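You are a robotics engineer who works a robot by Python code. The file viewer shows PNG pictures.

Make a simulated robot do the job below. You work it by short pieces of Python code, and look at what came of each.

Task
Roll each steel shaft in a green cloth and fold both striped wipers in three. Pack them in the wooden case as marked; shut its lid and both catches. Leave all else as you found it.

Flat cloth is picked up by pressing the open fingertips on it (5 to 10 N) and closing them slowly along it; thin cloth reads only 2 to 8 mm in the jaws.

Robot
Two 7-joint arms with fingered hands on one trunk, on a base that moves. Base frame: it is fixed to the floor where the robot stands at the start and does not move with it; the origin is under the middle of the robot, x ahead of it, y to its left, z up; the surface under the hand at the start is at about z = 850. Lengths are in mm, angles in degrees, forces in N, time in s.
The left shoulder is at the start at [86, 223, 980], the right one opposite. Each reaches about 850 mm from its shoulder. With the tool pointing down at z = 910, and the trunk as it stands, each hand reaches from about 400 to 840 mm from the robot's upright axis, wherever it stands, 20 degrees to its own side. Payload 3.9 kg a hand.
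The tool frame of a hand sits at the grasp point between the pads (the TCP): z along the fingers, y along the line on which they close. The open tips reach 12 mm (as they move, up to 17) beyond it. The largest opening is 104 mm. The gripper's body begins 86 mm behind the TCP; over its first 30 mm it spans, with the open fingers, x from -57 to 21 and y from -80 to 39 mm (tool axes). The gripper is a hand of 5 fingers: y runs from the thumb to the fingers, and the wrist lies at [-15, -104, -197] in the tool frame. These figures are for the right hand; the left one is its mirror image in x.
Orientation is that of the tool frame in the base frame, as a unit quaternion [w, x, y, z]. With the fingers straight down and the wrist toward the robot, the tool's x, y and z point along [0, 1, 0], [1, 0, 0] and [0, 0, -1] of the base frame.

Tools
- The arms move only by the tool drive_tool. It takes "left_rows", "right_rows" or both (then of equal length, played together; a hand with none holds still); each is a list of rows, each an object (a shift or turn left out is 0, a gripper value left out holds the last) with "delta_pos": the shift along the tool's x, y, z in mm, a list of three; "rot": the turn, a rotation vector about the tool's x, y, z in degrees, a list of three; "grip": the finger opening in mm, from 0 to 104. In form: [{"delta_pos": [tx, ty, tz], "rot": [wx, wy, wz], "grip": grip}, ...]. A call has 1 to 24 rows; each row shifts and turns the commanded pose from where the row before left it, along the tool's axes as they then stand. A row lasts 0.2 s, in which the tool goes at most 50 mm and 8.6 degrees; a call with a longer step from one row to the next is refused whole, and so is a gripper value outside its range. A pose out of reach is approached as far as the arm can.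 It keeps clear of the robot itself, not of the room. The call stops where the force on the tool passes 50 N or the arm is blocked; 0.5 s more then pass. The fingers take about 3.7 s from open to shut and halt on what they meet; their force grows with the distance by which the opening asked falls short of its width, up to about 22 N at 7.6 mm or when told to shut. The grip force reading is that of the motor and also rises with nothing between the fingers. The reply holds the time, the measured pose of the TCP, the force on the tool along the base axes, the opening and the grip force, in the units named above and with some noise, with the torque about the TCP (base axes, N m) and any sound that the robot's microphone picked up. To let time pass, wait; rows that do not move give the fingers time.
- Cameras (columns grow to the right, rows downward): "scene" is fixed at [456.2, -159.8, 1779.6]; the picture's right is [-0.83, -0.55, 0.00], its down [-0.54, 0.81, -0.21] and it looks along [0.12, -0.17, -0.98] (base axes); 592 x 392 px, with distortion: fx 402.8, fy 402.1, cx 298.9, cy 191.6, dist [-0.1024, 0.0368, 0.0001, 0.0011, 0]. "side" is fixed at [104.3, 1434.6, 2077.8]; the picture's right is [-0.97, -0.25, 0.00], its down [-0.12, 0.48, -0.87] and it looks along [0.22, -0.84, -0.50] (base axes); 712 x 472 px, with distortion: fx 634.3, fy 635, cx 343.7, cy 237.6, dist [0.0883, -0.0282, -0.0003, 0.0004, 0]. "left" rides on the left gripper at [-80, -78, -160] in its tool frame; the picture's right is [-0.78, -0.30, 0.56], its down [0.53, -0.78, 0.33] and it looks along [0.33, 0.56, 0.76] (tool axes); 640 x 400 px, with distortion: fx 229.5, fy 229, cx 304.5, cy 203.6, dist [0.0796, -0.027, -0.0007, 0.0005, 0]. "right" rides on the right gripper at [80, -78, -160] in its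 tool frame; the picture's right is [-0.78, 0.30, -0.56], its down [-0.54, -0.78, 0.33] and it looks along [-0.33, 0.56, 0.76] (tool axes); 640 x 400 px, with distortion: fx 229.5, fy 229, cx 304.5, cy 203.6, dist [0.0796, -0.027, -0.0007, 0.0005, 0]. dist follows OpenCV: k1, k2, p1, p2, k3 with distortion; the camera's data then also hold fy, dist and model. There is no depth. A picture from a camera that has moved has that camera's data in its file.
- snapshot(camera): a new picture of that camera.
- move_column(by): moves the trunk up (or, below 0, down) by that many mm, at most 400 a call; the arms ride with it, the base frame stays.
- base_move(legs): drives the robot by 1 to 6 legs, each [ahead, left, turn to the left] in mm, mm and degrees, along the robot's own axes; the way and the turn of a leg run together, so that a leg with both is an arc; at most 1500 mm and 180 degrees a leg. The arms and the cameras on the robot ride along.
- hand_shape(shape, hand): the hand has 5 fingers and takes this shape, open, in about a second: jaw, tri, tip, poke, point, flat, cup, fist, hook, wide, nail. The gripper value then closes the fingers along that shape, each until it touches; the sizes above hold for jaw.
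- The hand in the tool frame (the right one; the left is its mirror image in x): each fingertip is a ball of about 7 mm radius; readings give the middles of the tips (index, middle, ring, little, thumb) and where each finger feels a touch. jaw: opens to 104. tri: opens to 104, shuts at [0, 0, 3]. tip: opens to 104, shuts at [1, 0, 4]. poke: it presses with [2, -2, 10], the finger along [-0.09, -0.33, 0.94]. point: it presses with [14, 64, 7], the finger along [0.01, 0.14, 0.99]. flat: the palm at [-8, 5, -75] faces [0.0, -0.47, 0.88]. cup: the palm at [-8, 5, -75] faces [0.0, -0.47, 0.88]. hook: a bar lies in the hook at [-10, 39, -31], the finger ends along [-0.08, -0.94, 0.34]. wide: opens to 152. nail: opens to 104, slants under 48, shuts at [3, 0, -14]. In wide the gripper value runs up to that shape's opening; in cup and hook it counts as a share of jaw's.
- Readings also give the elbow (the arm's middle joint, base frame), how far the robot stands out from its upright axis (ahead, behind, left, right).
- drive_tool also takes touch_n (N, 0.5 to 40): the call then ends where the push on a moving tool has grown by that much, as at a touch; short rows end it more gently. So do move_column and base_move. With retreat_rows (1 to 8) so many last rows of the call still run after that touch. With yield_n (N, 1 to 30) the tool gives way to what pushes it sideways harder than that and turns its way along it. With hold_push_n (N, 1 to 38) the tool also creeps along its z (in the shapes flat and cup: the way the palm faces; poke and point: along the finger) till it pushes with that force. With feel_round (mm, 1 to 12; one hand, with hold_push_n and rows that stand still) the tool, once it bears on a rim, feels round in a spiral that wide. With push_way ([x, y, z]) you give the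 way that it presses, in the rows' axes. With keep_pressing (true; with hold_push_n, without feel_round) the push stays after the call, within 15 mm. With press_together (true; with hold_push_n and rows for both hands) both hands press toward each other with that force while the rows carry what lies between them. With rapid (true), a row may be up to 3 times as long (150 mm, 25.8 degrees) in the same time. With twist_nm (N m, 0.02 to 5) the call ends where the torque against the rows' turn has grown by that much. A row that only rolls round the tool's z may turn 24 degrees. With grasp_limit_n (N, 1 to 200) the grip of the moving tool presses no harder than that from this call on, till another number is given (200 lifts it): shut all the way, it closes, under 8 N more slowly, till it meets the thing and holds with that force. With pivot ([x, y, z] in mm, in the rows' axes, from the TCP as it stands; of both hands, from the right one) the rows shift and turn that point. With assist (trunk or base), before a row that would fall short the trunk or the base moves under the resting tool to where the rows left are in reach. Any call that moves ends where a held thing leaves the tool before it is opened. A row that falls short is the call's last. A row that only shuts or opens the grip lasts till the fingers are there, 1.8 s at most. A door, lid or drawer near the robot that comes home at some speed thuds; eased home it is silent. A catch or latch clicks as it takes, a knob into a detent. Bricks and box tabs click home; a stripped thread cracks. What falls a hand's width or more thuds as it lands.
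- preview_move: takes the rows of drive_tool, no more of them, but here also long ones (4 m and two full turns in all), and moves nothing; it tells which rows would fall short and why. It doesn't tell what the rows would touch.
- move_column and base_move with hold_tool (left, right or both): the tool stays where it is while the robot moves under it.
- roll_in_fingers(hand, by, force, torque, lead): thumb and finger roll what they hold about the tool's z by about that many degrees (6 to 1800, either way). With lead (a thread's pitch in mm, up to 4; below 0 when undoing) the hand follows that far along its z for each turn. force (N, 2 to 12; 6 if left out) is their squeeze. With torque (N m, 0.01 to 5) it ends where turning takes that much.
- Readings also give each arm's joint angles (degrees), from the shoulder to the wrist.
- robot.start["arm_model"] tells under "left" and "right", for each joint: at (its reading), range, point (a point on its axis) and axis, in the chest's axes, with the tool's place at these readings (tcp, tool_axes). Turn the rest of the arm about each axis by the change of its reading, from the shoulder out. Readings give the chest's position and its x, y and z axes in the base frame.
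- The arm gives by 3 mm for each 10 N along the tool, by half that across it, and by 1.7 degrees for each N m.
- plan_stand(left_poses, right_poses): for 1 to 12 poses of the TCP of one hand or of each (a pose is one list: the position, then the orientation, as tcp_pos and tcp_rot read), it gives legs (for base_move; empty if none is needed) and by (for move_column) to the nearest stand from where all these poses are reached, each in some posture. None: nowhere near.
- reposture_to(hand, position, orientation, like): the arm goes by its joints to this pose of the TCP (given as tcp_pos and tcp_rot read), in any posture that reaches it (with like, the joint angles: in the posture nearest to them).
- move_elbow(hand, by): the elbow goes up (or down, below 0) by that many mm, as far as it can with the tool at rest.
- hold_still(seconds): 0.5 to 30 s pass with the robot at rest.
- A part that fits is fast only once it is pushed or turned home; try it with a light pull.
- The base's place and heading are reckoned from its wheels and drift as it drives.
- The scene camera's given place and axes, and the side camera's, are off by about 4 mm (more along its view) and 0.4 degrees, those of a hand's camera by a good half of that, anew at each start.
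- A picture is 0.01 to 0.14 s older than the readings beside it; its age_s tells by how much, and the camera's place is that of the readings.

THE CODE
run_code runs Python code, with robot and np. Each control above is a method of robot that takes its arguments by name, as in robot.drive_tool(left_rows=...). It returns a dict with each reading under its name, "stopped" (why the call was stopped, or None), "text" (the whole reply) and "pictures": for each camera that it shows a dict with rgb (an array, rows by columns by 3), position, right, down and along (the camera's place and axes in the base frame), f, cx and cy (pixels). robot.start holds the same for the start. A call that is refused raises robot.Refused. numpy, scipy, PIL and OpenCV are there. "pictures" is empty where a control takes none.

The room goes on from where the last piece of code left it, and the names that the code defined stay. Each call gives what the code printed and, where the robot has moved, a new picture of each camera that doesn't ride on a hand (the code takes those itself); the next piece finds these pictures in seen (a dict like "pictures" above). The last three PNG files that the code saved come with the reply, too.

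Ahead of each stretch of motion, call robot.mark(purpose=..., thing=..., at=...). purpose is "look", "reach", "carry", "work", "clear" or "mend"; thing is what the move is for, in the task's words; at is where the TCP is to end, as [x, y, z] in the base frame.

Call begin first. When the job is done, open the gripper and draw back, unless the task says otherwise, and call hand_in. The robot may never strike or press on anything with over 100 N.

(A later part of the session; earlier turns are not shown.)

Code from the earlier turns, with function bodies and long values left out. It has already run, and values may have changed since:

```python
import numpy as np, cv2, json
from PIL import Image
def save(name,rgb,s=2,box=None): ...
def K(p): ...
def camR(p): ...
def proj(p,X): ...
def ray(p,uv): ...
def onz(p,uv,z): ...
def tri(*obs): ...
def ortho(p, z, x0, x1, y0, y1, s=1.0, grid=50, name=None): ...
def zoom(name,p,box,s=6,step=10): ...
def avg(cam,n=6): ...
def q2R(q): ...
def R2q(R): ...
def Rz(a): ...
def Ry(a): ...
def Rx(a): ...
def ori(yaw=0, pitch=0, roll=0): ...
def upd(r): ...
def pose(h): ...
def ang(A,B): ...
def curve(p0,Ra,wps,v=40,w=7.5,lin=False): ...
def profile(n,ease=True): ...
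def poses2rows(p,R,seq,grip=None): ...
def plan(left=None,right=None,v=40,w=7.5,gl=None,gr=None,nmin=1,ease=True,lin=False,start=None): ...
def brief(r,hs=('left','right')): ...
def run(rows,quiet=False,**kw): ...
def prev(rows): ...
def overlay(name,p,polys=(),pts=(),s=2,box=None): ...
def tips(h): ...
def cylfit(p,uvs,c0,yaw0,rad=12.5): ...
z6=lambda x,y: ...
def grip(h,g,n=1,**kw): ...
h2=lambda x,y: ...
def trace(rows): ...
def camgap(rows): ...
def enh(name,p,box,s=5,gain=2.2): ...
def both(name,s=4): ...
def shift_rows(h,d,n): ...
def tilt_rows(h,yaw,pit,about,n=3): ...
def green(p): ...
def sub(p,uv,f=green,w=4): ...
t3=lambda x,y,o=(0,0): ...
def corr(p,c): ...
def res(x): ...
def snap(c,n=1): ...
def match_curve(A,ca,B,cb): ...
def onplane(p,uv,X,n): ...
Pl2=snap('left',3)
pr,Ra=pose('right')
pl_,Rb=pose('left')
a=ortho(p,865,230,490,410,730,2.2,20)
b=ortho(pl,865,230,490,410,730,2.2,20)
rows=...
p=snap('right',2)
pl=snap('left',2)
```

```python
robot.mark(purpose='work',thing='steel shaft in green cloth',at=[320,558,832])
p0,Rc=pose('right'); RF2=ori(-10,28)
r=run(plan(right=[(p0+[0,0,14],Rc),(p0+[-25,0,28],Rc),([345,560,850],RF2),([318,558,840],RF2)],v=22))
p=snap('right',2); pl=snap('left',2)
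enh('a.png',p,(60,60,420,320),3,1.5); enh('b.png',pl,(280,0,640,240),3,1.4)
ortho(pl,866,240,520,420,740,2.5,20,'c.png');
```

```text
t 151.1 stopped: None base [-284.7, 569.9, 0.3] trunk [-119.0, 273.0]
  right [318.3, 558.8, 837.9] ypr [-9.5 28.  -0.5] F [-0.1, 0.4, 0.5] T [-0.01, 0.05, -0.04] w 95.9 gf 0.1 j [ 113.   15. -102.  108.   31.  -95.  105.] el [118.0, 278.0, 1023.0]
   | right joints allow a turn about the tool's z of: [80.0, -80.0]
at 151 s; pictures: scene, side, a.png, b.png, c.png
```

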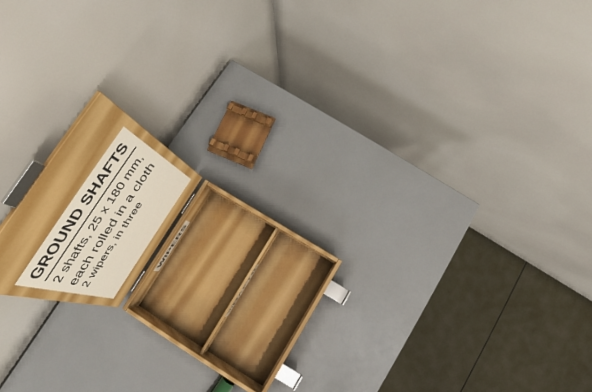

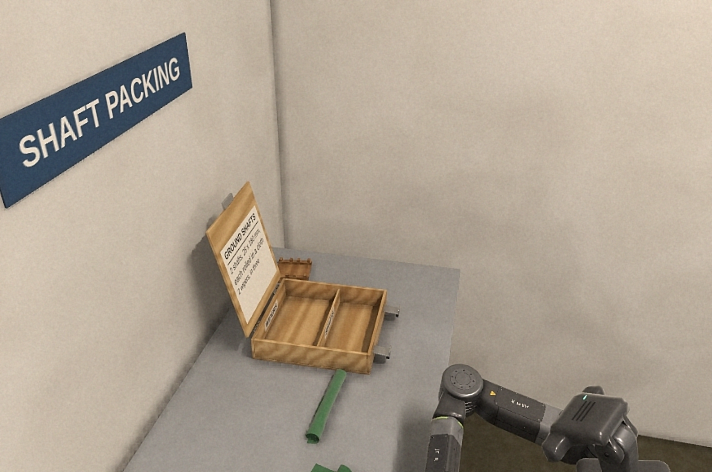

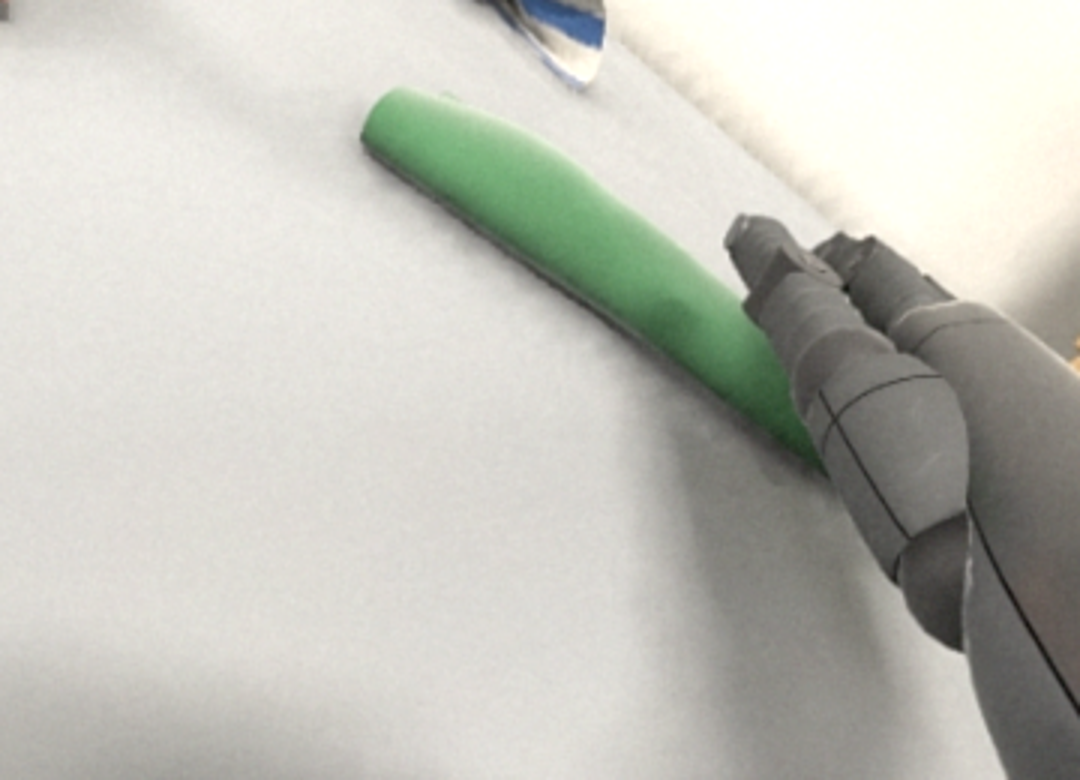

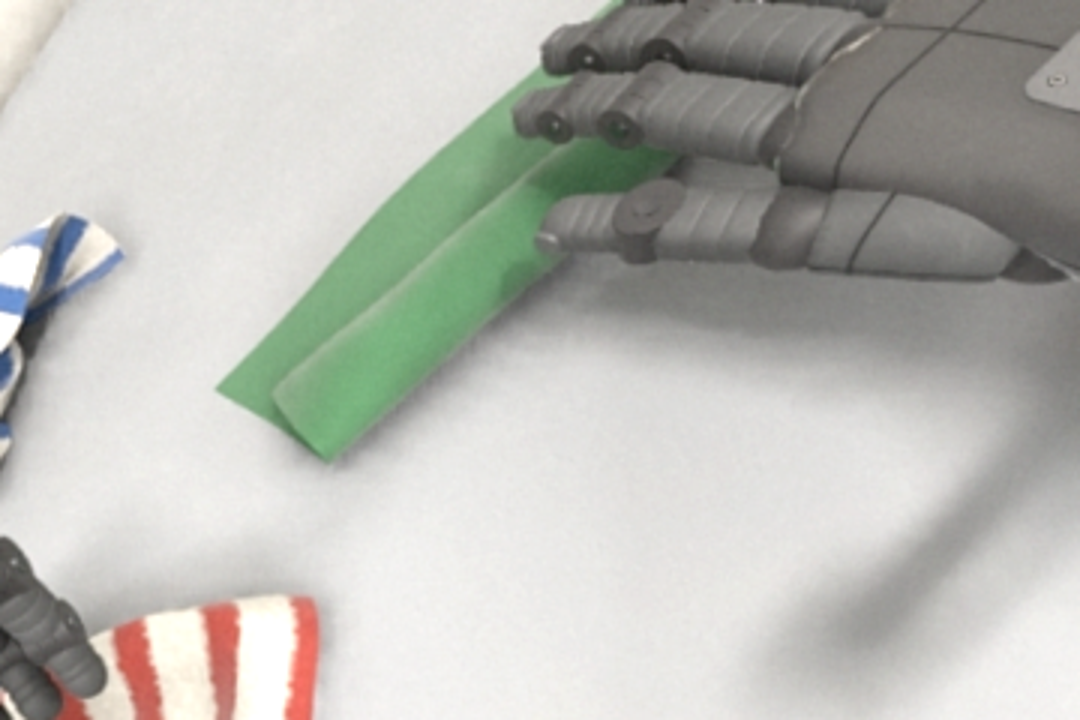

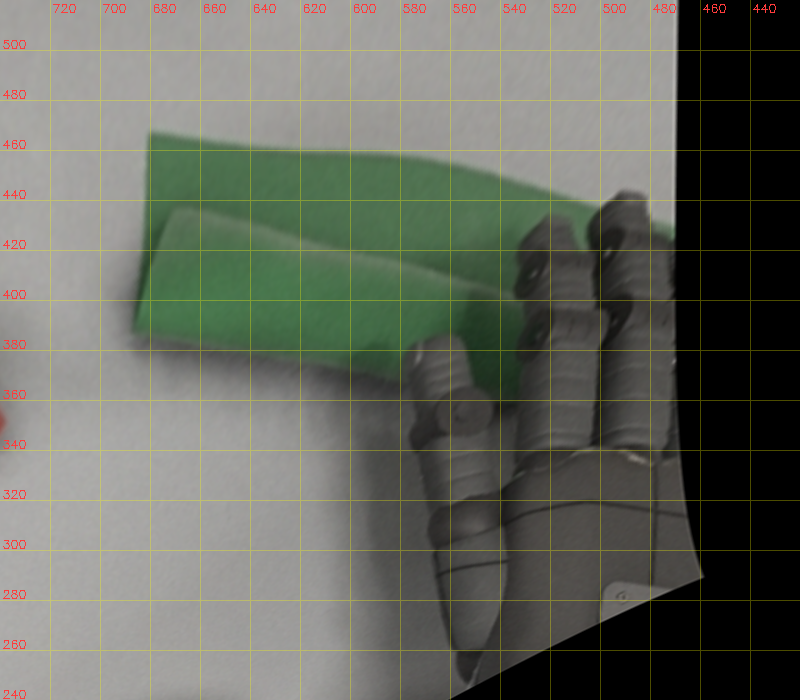

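```python
robot.mark(purpose='work',thing='steel shaft in green cloth',at=[455,534,819])
u=Rz(-10)@np.array([1.,0,0])
r=run(plan(right=[([317,559,821],RF2)],v=12))
r=run({'right_rows':shift_rows('right',[0,0,-3],1)+[{}]+shift_rows('right',4*u,1)+shift_rows('right',128*u+[0,0,1],16)+shift_rows('right',4*u,1)},hold_push_n=3.5)
p=snap('right',2); pl=snap('left',2)
enh('a.png',p,(60,60,420,320),3,1.5); enh('b.png',pl,(280,0,640,240),3,1.4)
ortho(pl,866,280,560,420,740,2.5,20,'c.png');
```

```text
t 152.0 stopped: None base [-284.7, 569.9, 0.3] trunk [-119.0, 273.0]
  right [317.5, 559.0, 820.6] ypr [-10.1  28.3  -0.3] F [0.3, 0.5, 0.6] T [-0.02, 0.08, -0.05] w 95.9 gf 0.0 j [ 111.   15. -103.  108.   28.  -96.  106.] el [120.0, 281.0, 1011.0]
   | right joints allow a turn about the tool's z of: [80.0, -80.0]
t 156.4 stopped: None base [-284.7, 569.9, 0.3] trunk [-119.0, 273.0]
  right [451.3, 534.8, 818.6] ypr [-10.5  28.1   0.5] F [-0.8, -0.4, 5.1] T [0.16, 0.02, -0.03] w 0.0 gf 0.0 j [ 107.   14. -100.   80.   27.  -73.   93.] el [122.0, 287.0, 991.0]
   | right joints allow a turn about the tool's z of: [80.0, -60.0]
at 156 s; pictures: scene, side, a.png, b.png, c.png
```

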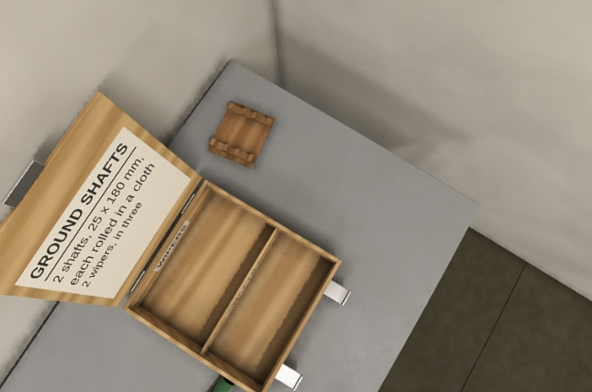

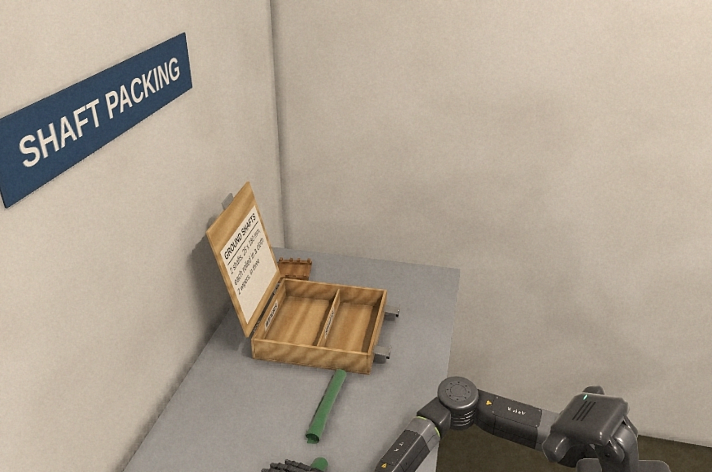

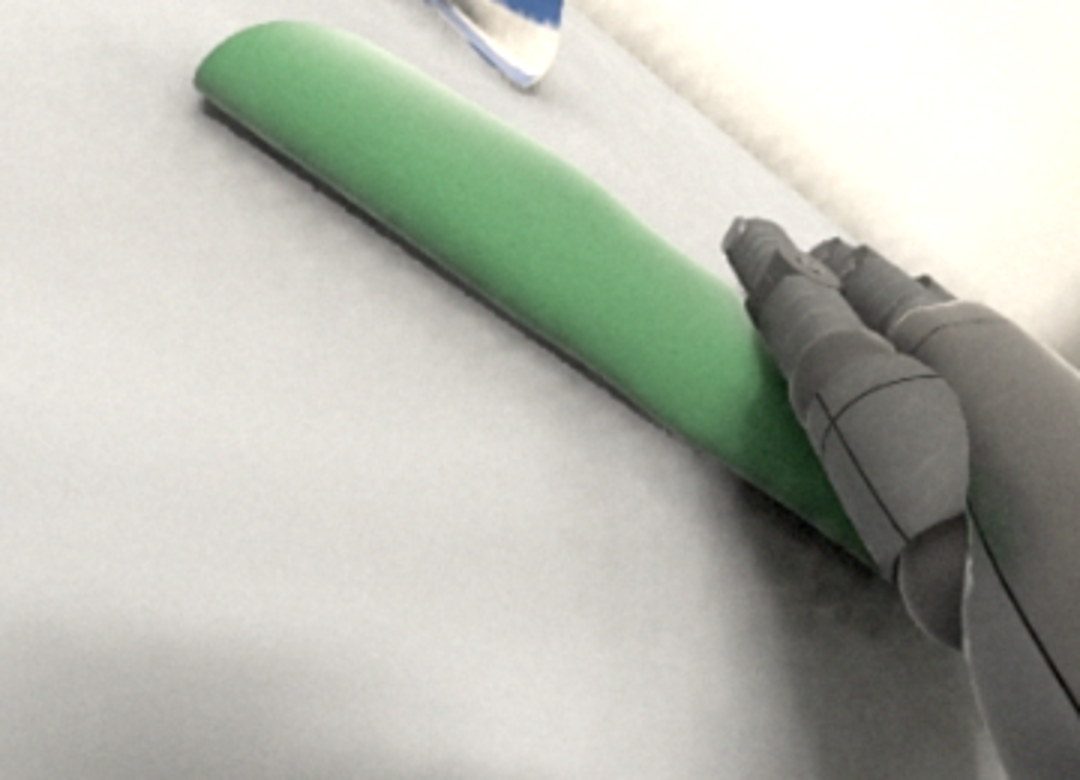

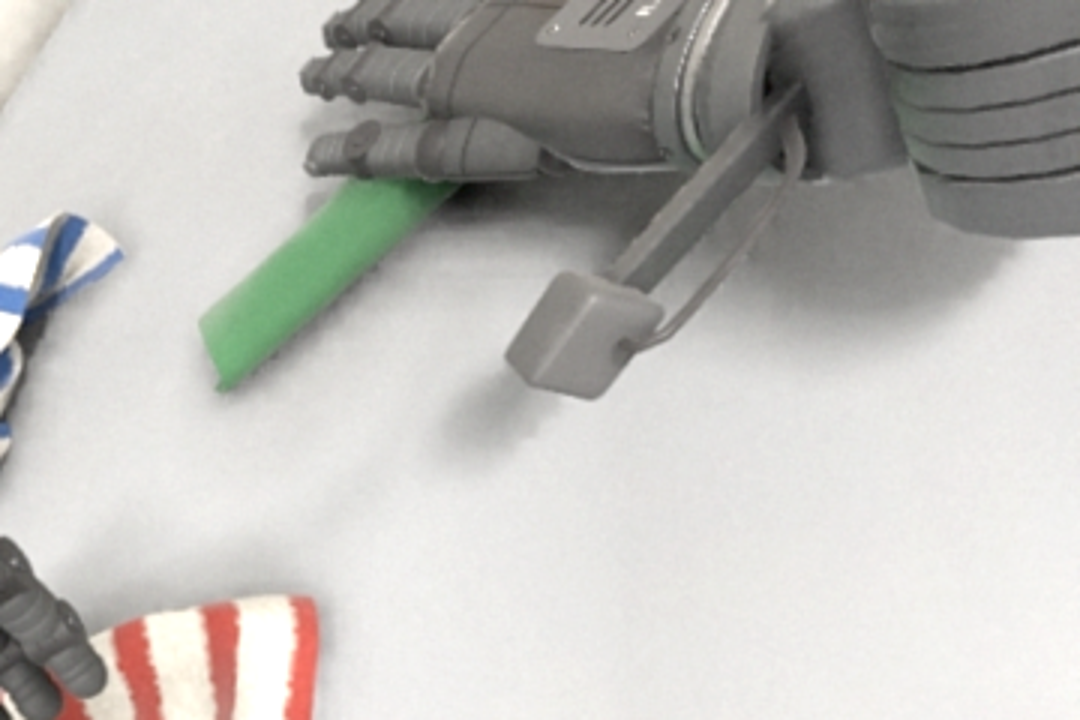

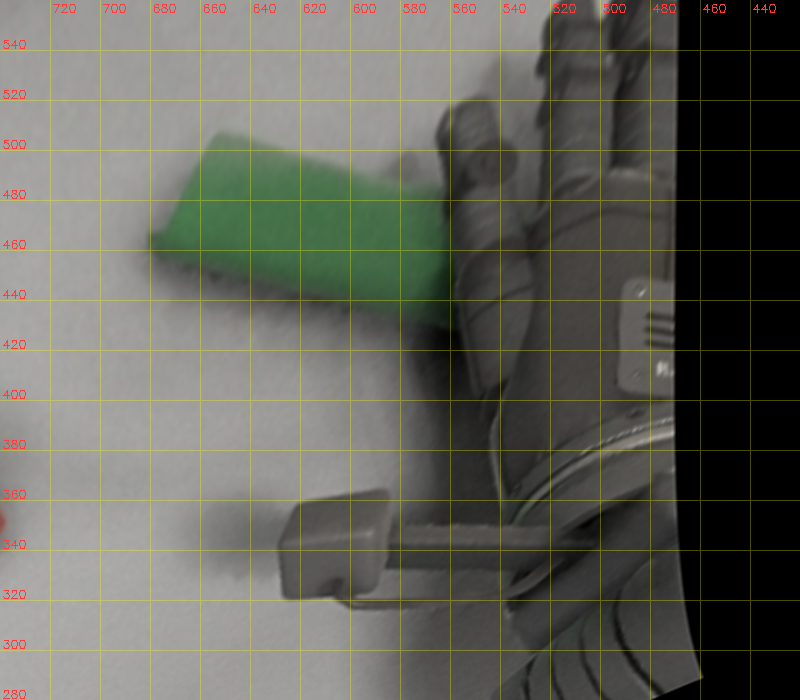

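```python
robot.mark(purpose='clear',thing='steel shaft in green cloth',at=[330,600,1060])
p0,Rc=pose('right')
rows=plan(right=[(p0+[0,0,25],Rc),([430,545,900],ori(-5,24)),([330,600,1060],ori(10,0))],left=[([300,880,1070],ori(-15,0))],v=34)
print(camgap(rows)); r=run(rows)
r=upd(robot.hand_shape(shape='jaw',hand='right'))
Wr=snap('right',4); Wl=snap('left',4)
save('a.png',Wr['rgb'],2); save('b.png',Wl['rgb'],2)
a=ortho(Wr,860,120,900,380,1200,.9,50); b=ortho(Wl,860,120,900,380,1200,.9,50)
Image.fromarray(np.hstack([b,a])).save('c.png')
```

```text
[266, 255, 238, 222, 207, 194, 183, 174, 167, 163, 161]
t 159.7 stopped: None base [-284.7, 569.9, 0.3] trunk [-119.0, 273.0]
  left [300.1, 880.1, 1070.4] ypr [-15.   -0.   -0.4] F [0.0, -0.3, -0.3] T [0.03, -0.02, 0.04] w 21.2 gf 0.0 j [ 129.   52.  -72.   80.  -91.   93. -165.] el [-4.0, 1037.0, 1078.0]
  right [330.1, 601.5, 1057.3] ypr [ 9.8 -0.2 -0.5] F [0.0, 0.1, 0.5] T [-0.03, 0.03, -0.01] w 0.0 gf 0.1 j [131.   6. -78.  65.  79. -90.  48.] el [92.0, 328.0, 1131.0]
   | left joints allow a turn about the tool's z of: [0.0, -120.0]
   | right joints allow a turn about the tool's z of: [50.0, -80.0]
at 161 s; pictures: scene, side, a.png, b.png, c.png
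```

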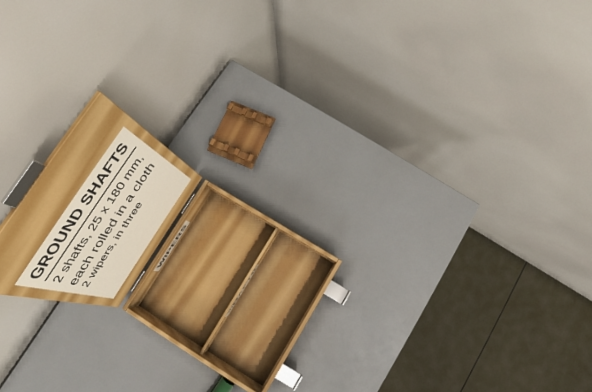

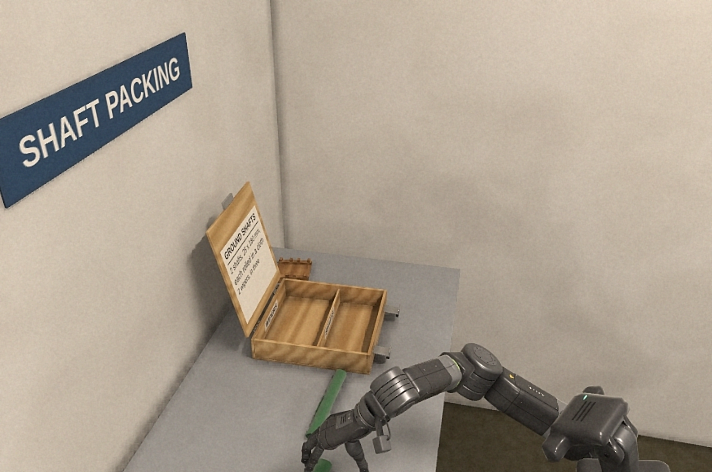

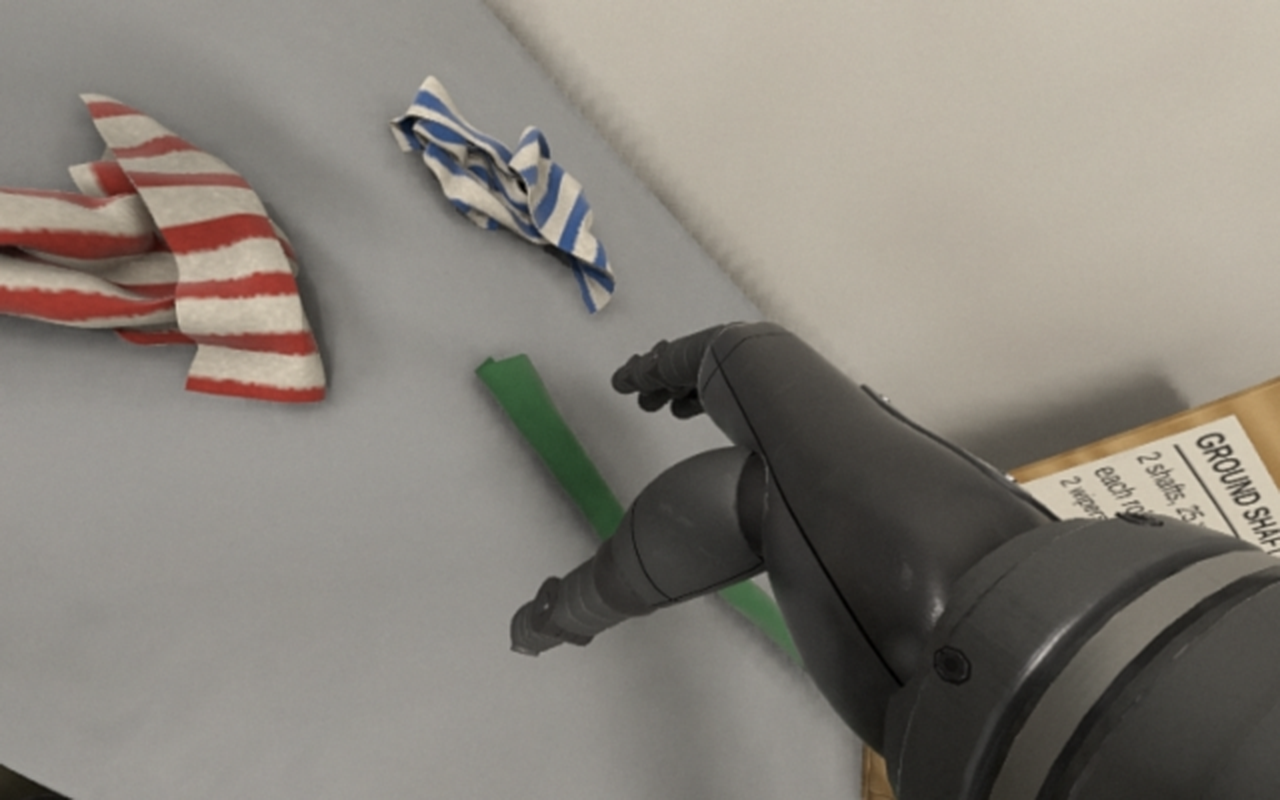

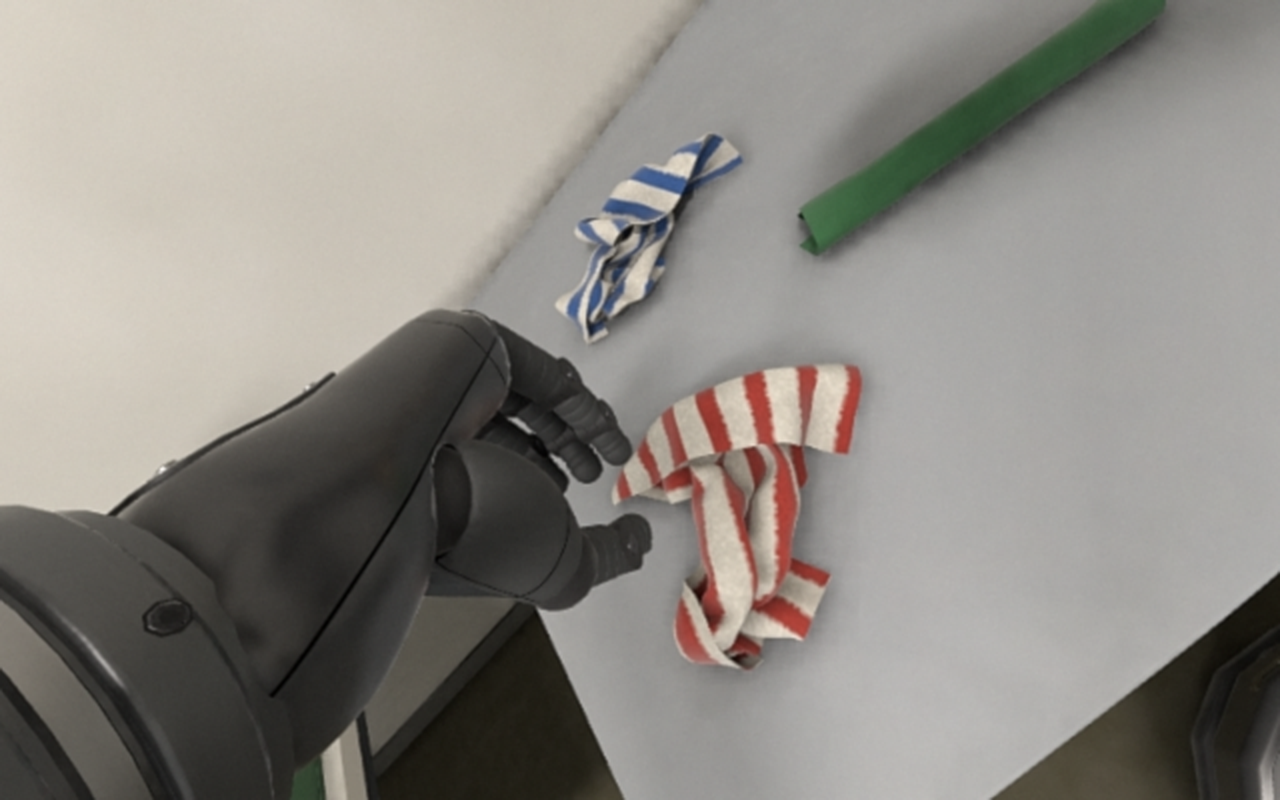

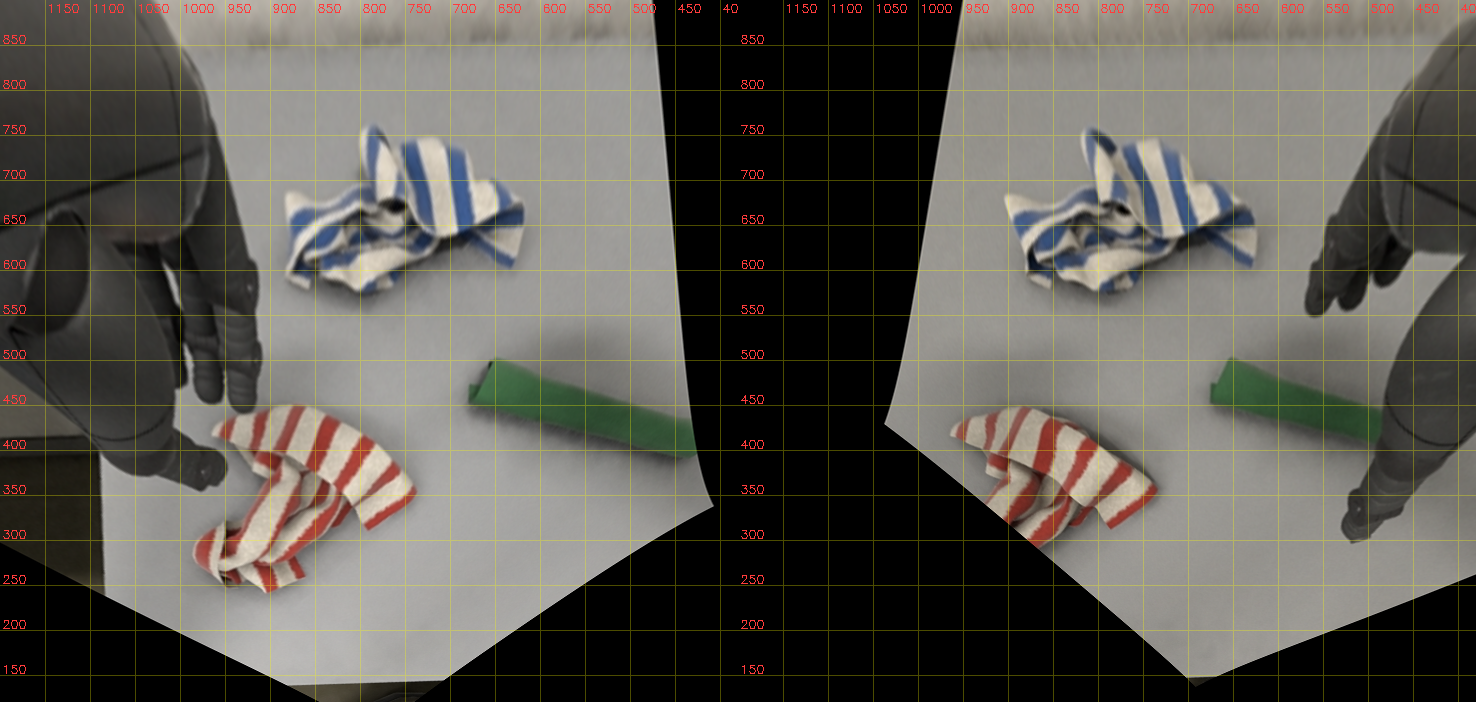

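```python
print('A',tri((Wr,h2(186,390)),(Wl,h2(849,454)),(Pl2,h2(712,429))))
print('A fold',tri((Wr,h2(325,399)),(Wl,h2(858,367)),(Pl2,h2(723,354))))
print('B',tri((Wr,h2(79,94)),(Wl,h2(614,505))))
print('edge pts',tri((Wr,h2(180,332)),(Wl,h2(803,445))),tri((Wr,h2(177,297)),(Wl,h2(776,444))),tri((Wr,h2(173,253)),(Wl,h2(731,450))),tri((Wr,h2(116,158)),(Wl,h2(661,482))))
print('thing',tri((Pl2,h2(336,742)),(Wl,h2(364,714))), onz(Wl,h2(372,785),0), onz(Wl,h2(530,620),0), onz(Pl2,h2(340,780),0))
enh('a.png',Wl,(280,160,460,350),6,1.3); enh('b.png',Wr,(0,30,200,220),6,1.3)
a=np.hstack([np.asarray(Pl2['rgb'])[280:400,120:300],np.asarray(Wl['rgb'])[280:400,120:300]]); save('c.png',np.clip(a*1.6,0,255),4)
```

```text
A (array([314.2, 790.2, 849.2]), array([0.6, 0.9, 1. ]))
A fold (array([358.2, 735.4, 854. ]), array([1.2, 2. , 1.2]))
B (array([416.8, 965.6, 859.8]), array([0.2, 0.2]))
edge pts (array([331.9, 808.4, 876.7]), array([0.5, 0.5])) (array([343.4, 821.3, 885.8]), array([1.2, 1.2])) (array([367.3, 848.7, 876.7]), array([0.1, 0.1])) (array([393. , 912.3, 873. ]), array([0.3, 0.3]))
thing (array([ 225.2,  938.1, 1128.3]), array([39.2, 39.2])) [ 813.84030168 2566.37768936    0.        ] [ 833.39833999 1744.46265902    0.        ] [ 822.92640709 2659.58774444    0.        ]
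at 161 s; pictures: a.png, b.png, c.png
```

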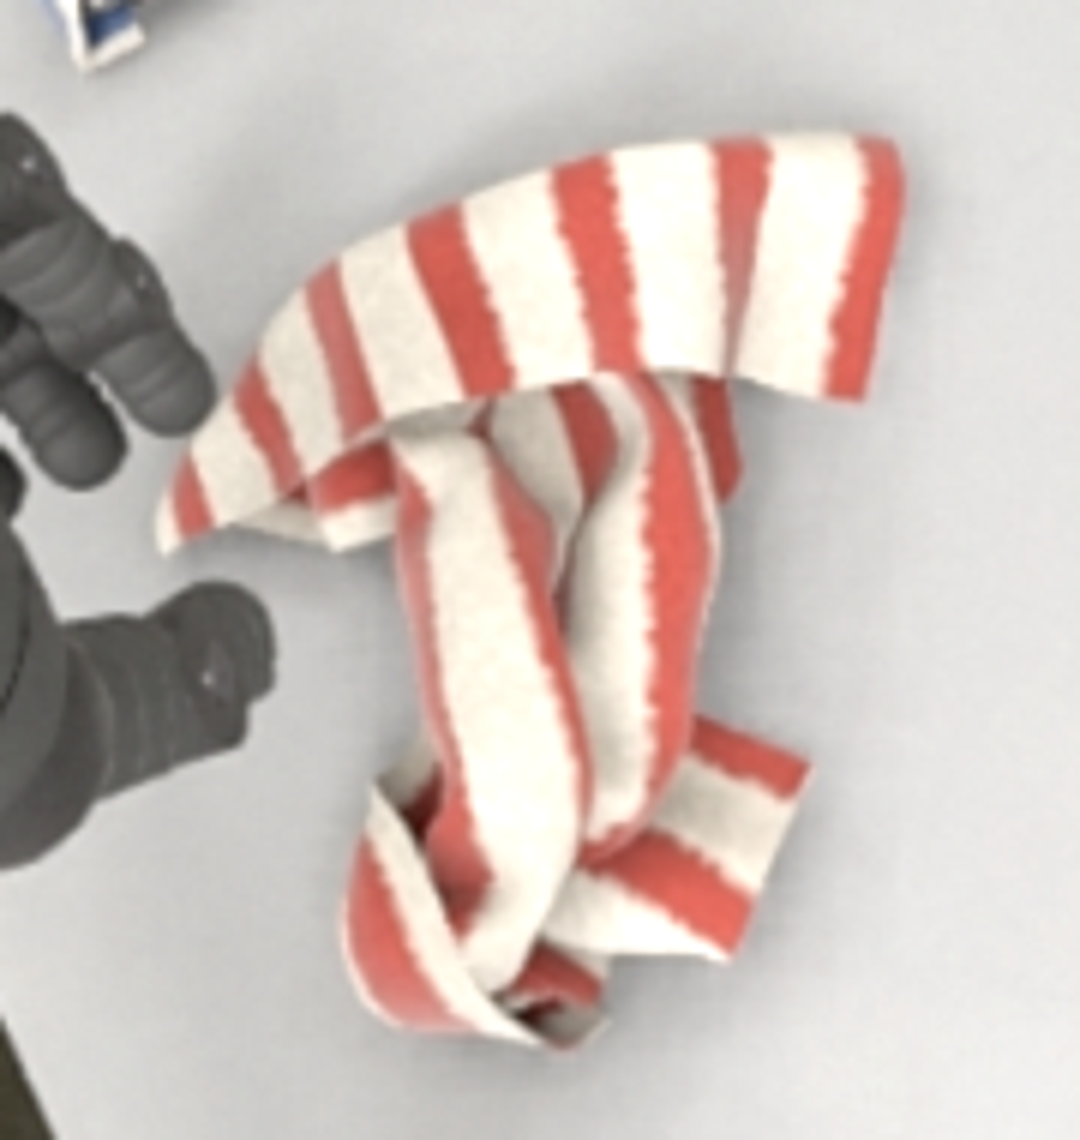

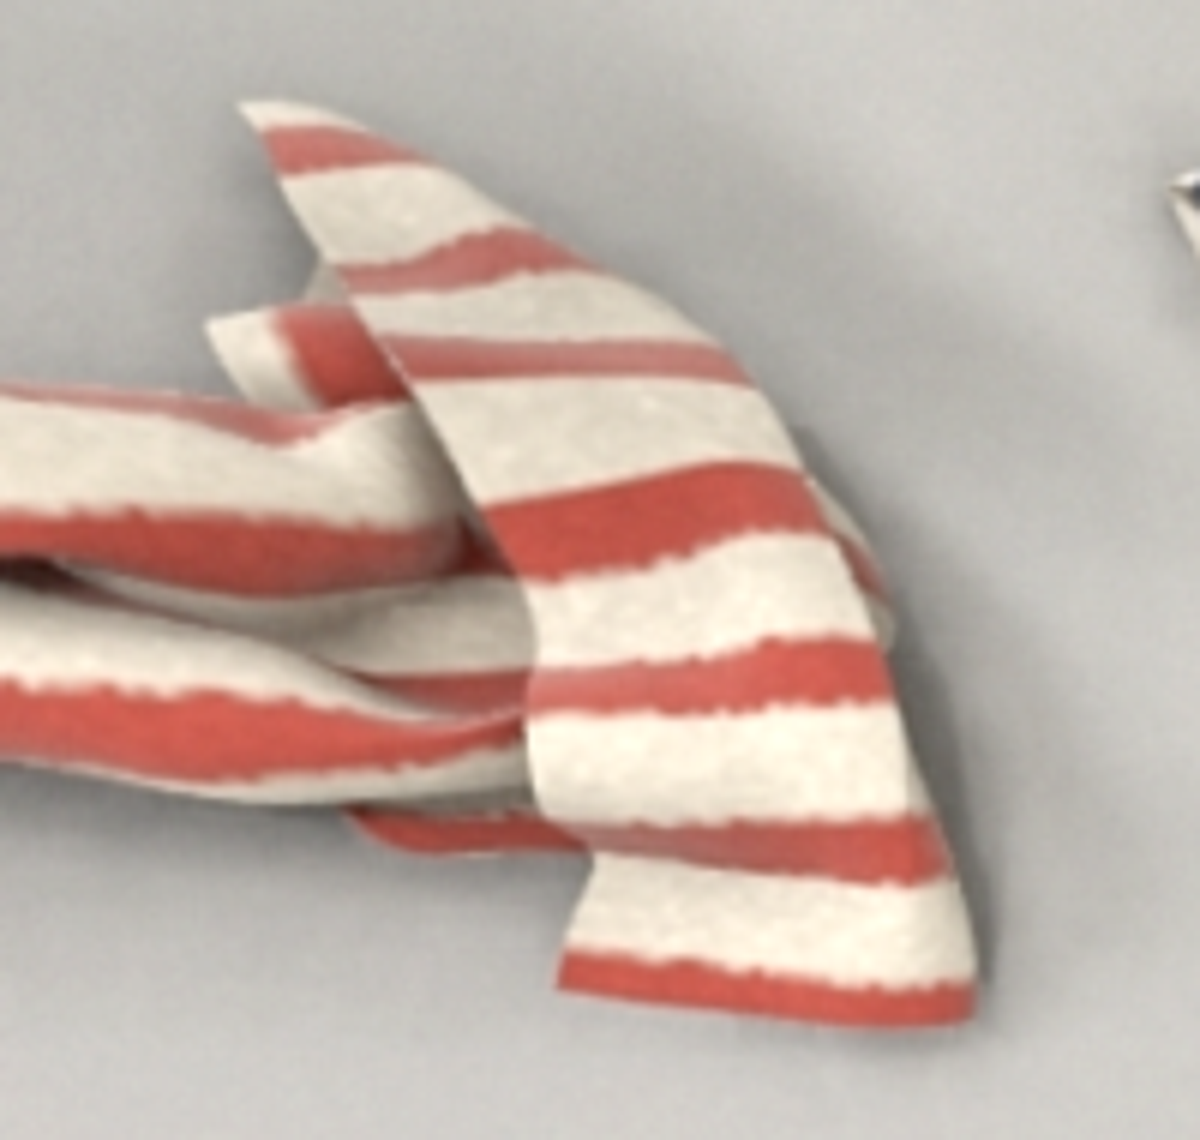

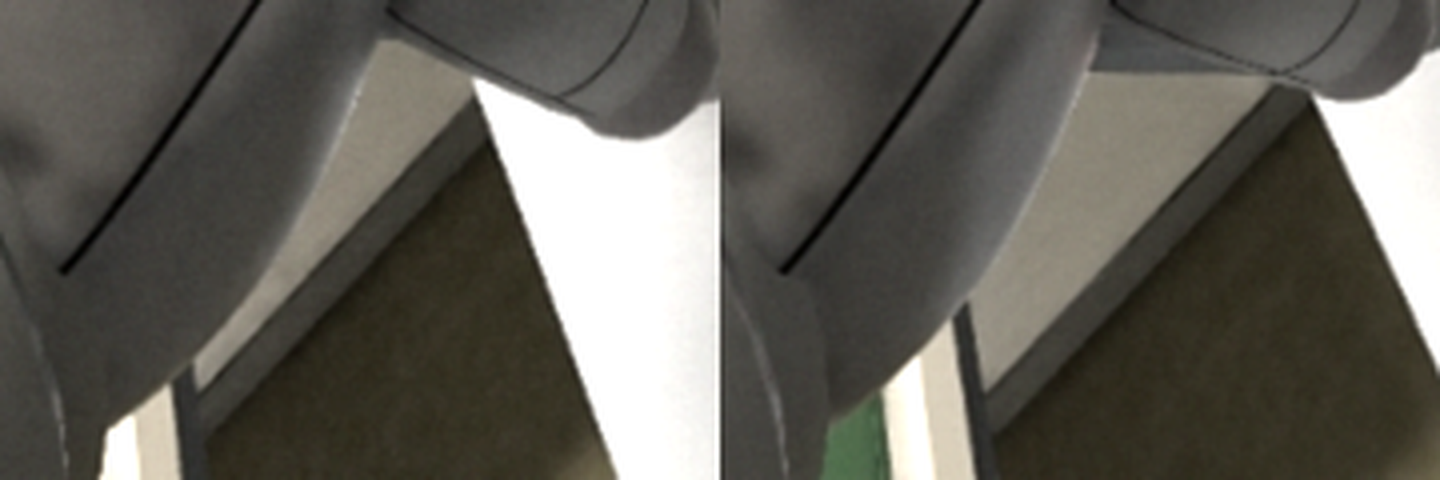

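```python
robot.mark(purpose='reach',thing='red striped wiper',at=[290,810,960])
r=upd(robot.base_move(legs=[[-12,335,0]])); brief(r)
RA=ori(-35,20)
prev(plan(right=[([285,822,950],RA),([322,802,868],RA)]))
rows=plan(right=[([280,822,955],RA)],left=[([360,1075,1010],ori(-24,10))],v=36,gr=34,gl=34)
print(camgap(rows)); prev(rows)
```

```text
t 163.4 stopped: None base [-297.6, 900.0, -0.3] trunk [-118.0, 273.0]
  left [290.2, 1210.5, 1070.1] ypr [-15.1  -0.   -0.4] F [0.1, -0.4, -0.1] T [0.05, 0.0, 0.05] w 21.2 gf 0.0 j [ 129.   52.  -72.   80.  -91.   93. -165.] el [-14.0, 1368.0, 1078.0]
  right [319.8, 932.0, 1057.2] ypr [ 9.7 -0.2 -0.5] F [0.1, 0.4, 0.5] T [-0.06, 0.05, -0.01] w 97.3 gf 0.1 j [131.   6. -78.  65.  79. -90.  48.] el [81.0, 659.0, 1131.0]
11 rows: every row is in reach
right fingertips at the last pose, as now bent (base frame): [[371.0, 775.0, 885.0], [362.0, 761.0, 884.0], [352.0, 748.0, 888.0], [336.0, 740.0, 905.0], [277.0, 834.0, 846.0]]
[155, 145, 135, 127, 121, 116, 113, 113, 112]
9 rows: every row is in reach
left fingertips at the last pose, as now bent (base frame): [[373.0, 1062.0, 1010.0], [380.0, 1078.0, 1010.0], [387.0, 1092.0, 1014.0], [393.0, 1106.0, 1026.0], [343.0, 1082.0, 1004.0]]
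right fingertips at the last pose, as now bent (base frame): [[329.0, 795.0, 972.0], [320.0, 780.0, 971.0], [310.0, 768.0, 975.0], [294.0, 760.0, 992.0], [235.0, 853.0, 933.0]]
at 164 s; pictures: scene, side
```

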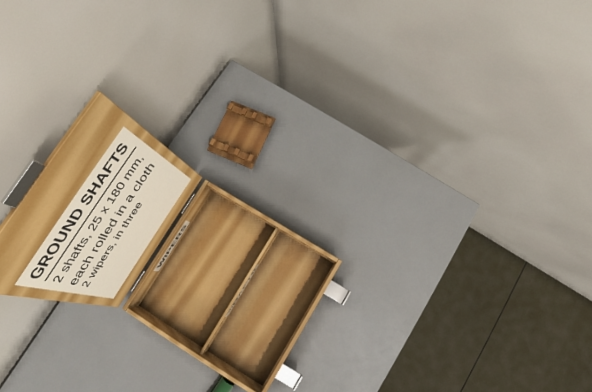

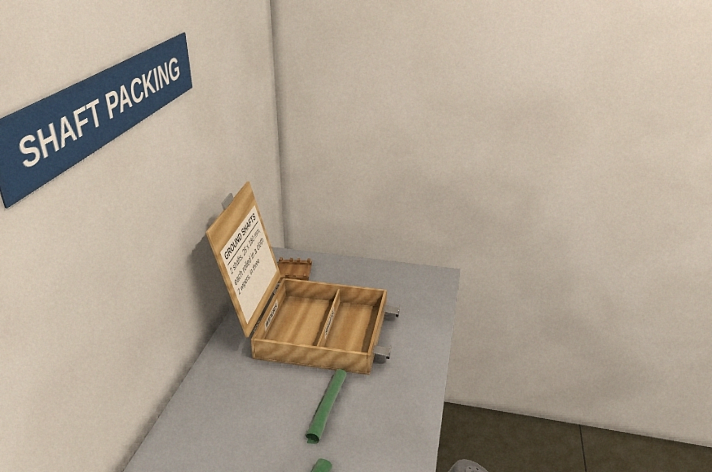

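```python
r=run(rows)
Wr=snap('right',4); Wl=snap('left',4)
save('a.png',Wr['rgb'],2); save('b.png',Wl['rgb'],2)
```

```text
t 168.9 stopped: None base [-297.7, 900.0, -0.3] trunk [-118.0, 273.0]
  left [359.7, 1074.2, 1010.6] ypr [-23.9  10.    0.1] F [0.0, -0.3, 0.0] T [0.04, 0.0, 0.04] w 33.4 gf 0.1 j [ 119.   42.  -73.   85.  -99.   73. -159.] el [39.0, 1325.0, 1050.0]
  right [279.6, 821.5, 955.0] ypr [-34.9  20.   -0. ] F [0.6, 0.0, 0.2] T [0.02, 0.07, -0.02] w 34.0 gf 0.1 j [ 137.   15. -104.  102.   68. -105.  113.] el [64.0, 611.0, 1149.0]
   | left joints allow a turn about the tool's z of: [10.0, -130.0]
   | right joints allow a turn about the tool's z of: [90.0, -240.0]
at 169 s; pictures: scene, side, a.png, b.png
```

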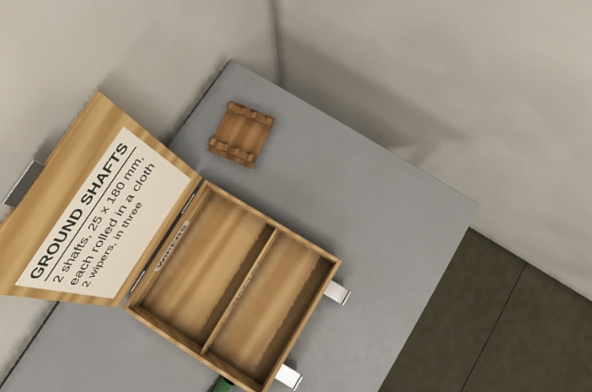

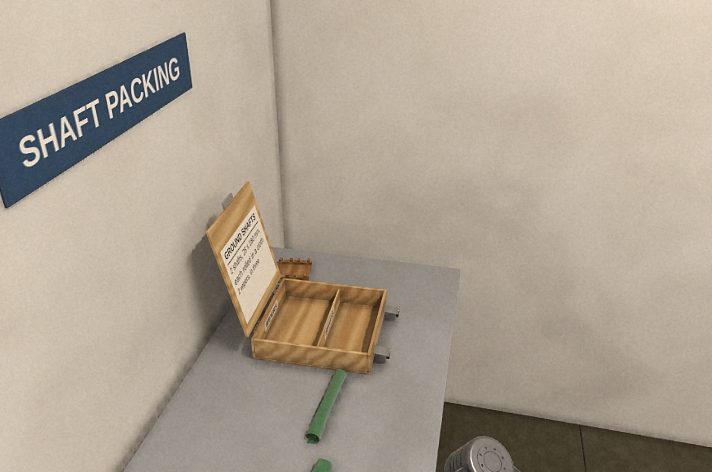

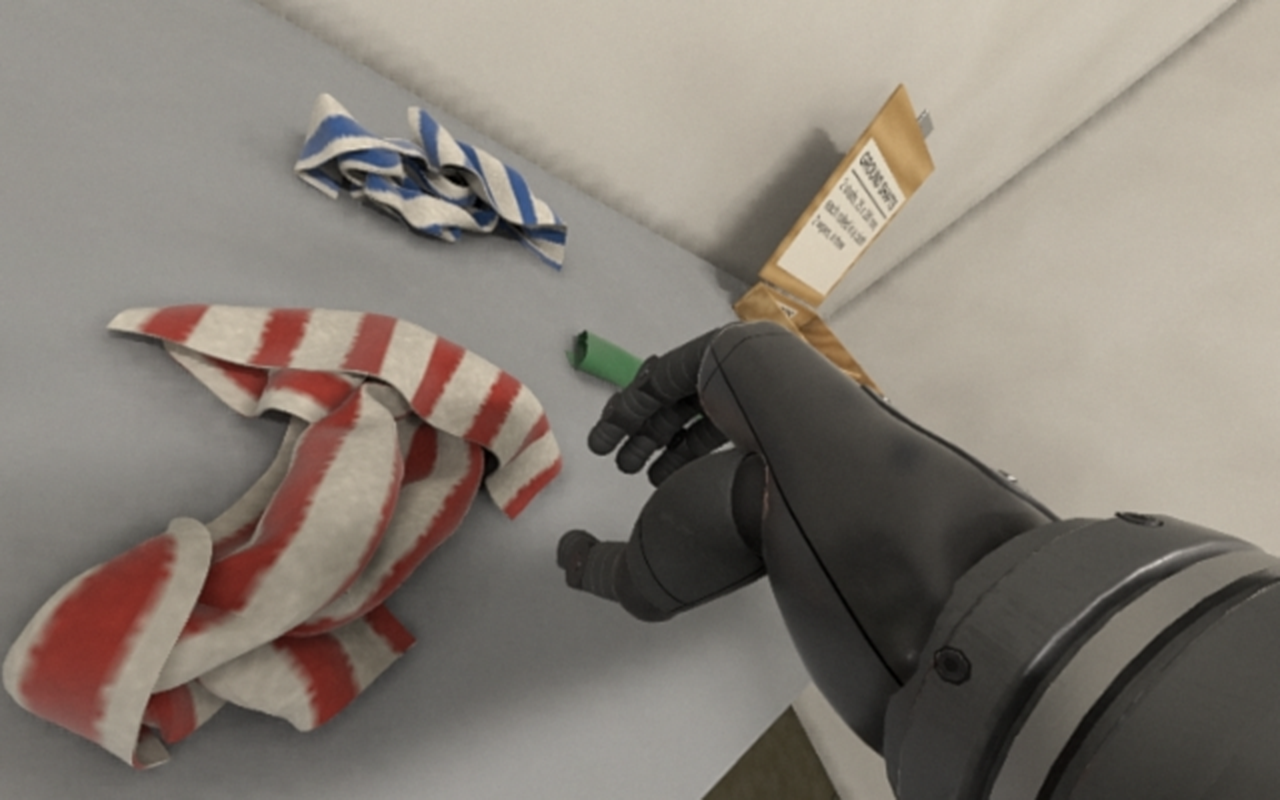

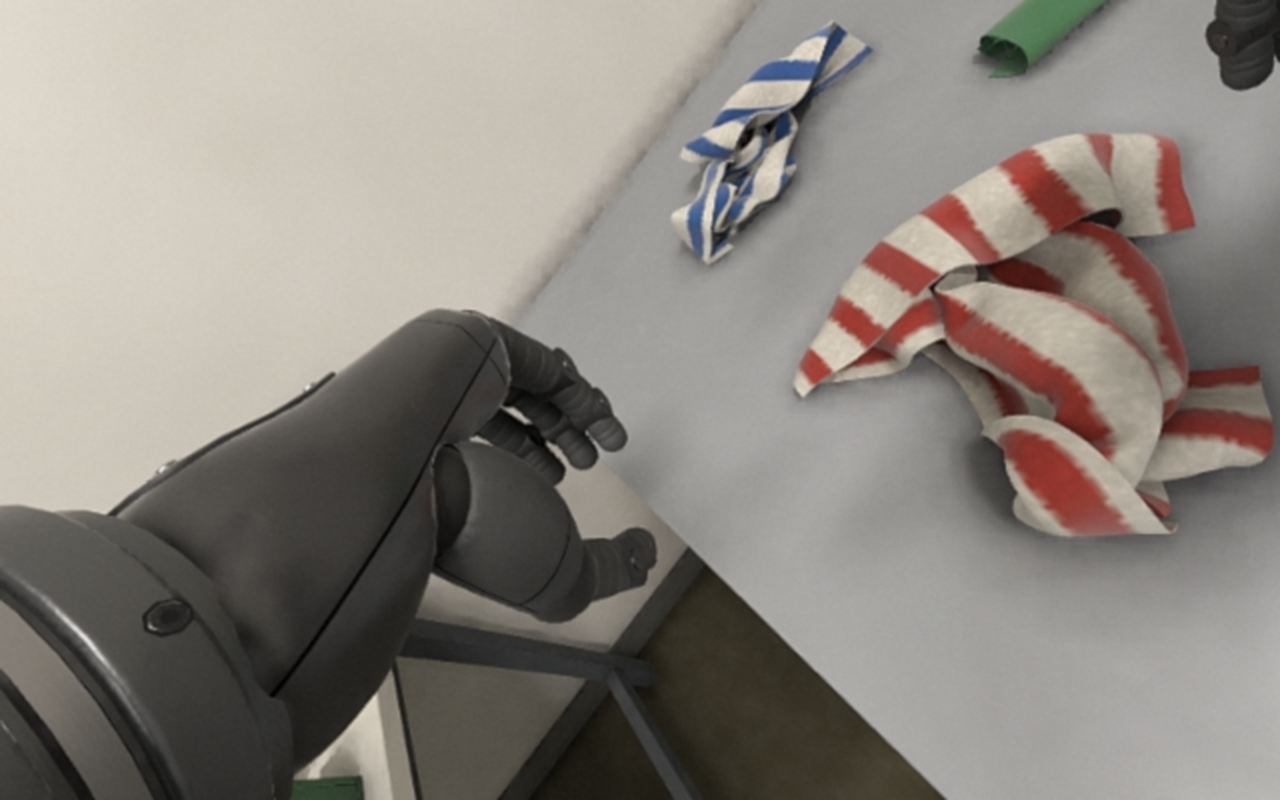

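```python
for n,a,b in [('A',(512,519),(1195,225)),('A stripe',(503,511),(1172,232)),('A kink',(484,485),(1120,235)),('s2',(499,464),(1121,210)),('s3a',(487,448),(1090,212)),('s3b',(463,438),(1052,234)),('s4',(425,418),(1000,260)),('s5',(378,377),(941,275)),('s6',(286,367),(888,329)),('s7',(180,343),(835,370)),('B',(107,326),(803,397)),('under',(255,417),(900,371)),('nearR',(416,641),(1259,366))]:
    print(n,tri((Wr,h2(*a)),(Wl,h2(*b))))
print(onz(Wl,h2(650,680),0),onz(Wl,h2(690,795),100))
enh('a.png',Wr,(190,160,310,280),9,1.5); enh('b.png',Wl,(500,50,620,170),9,1.3)
```

```text
A (array([312.5, 793.1, 857. ]), array([0.6, 0.6]))
A stripe (array([319.4, 795.8, 853.8]), array([1., 1.]))
A kink (array([334.2, 808.4, 861.5]), array([0.2, 0.2]))
s2 (array([332.5, 814.6, 887.8]), array([0.9, 0.9]))
s3a (array([341.6, 820.5, 890.6]), array([0.2, 0.2]))
s3b (array([352.6, 828.6, 882.5]), array([0.8, 0.8]))
s4 (array([366.1, 846.7, 880. ]), array([1.2, 1.2]))
s5 (array([377.8, 874.1, 896.1]), array([0.6, 0.6]))
s6 (array([388.8, 907.1, 881.9]), array([0.6, 0.6]))
s7 (array([403. , 940.8, 872.7]), array([0.1, 0.1]))
B (array([416.4, 962.5, 860.7]), array([1., 1.]))
under (array([386.6, 911.6, 842. ]), array([1.9, 1.9]))
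nearR (array([261.1, 857.7, 852.5]), array([0.9, 0.9]))
[ 778.75213052 1549.65438864    0.        ] [ 531.3478224  1561.03269321  100.        ]
at 169 s; pictures: a.png, b.png
```

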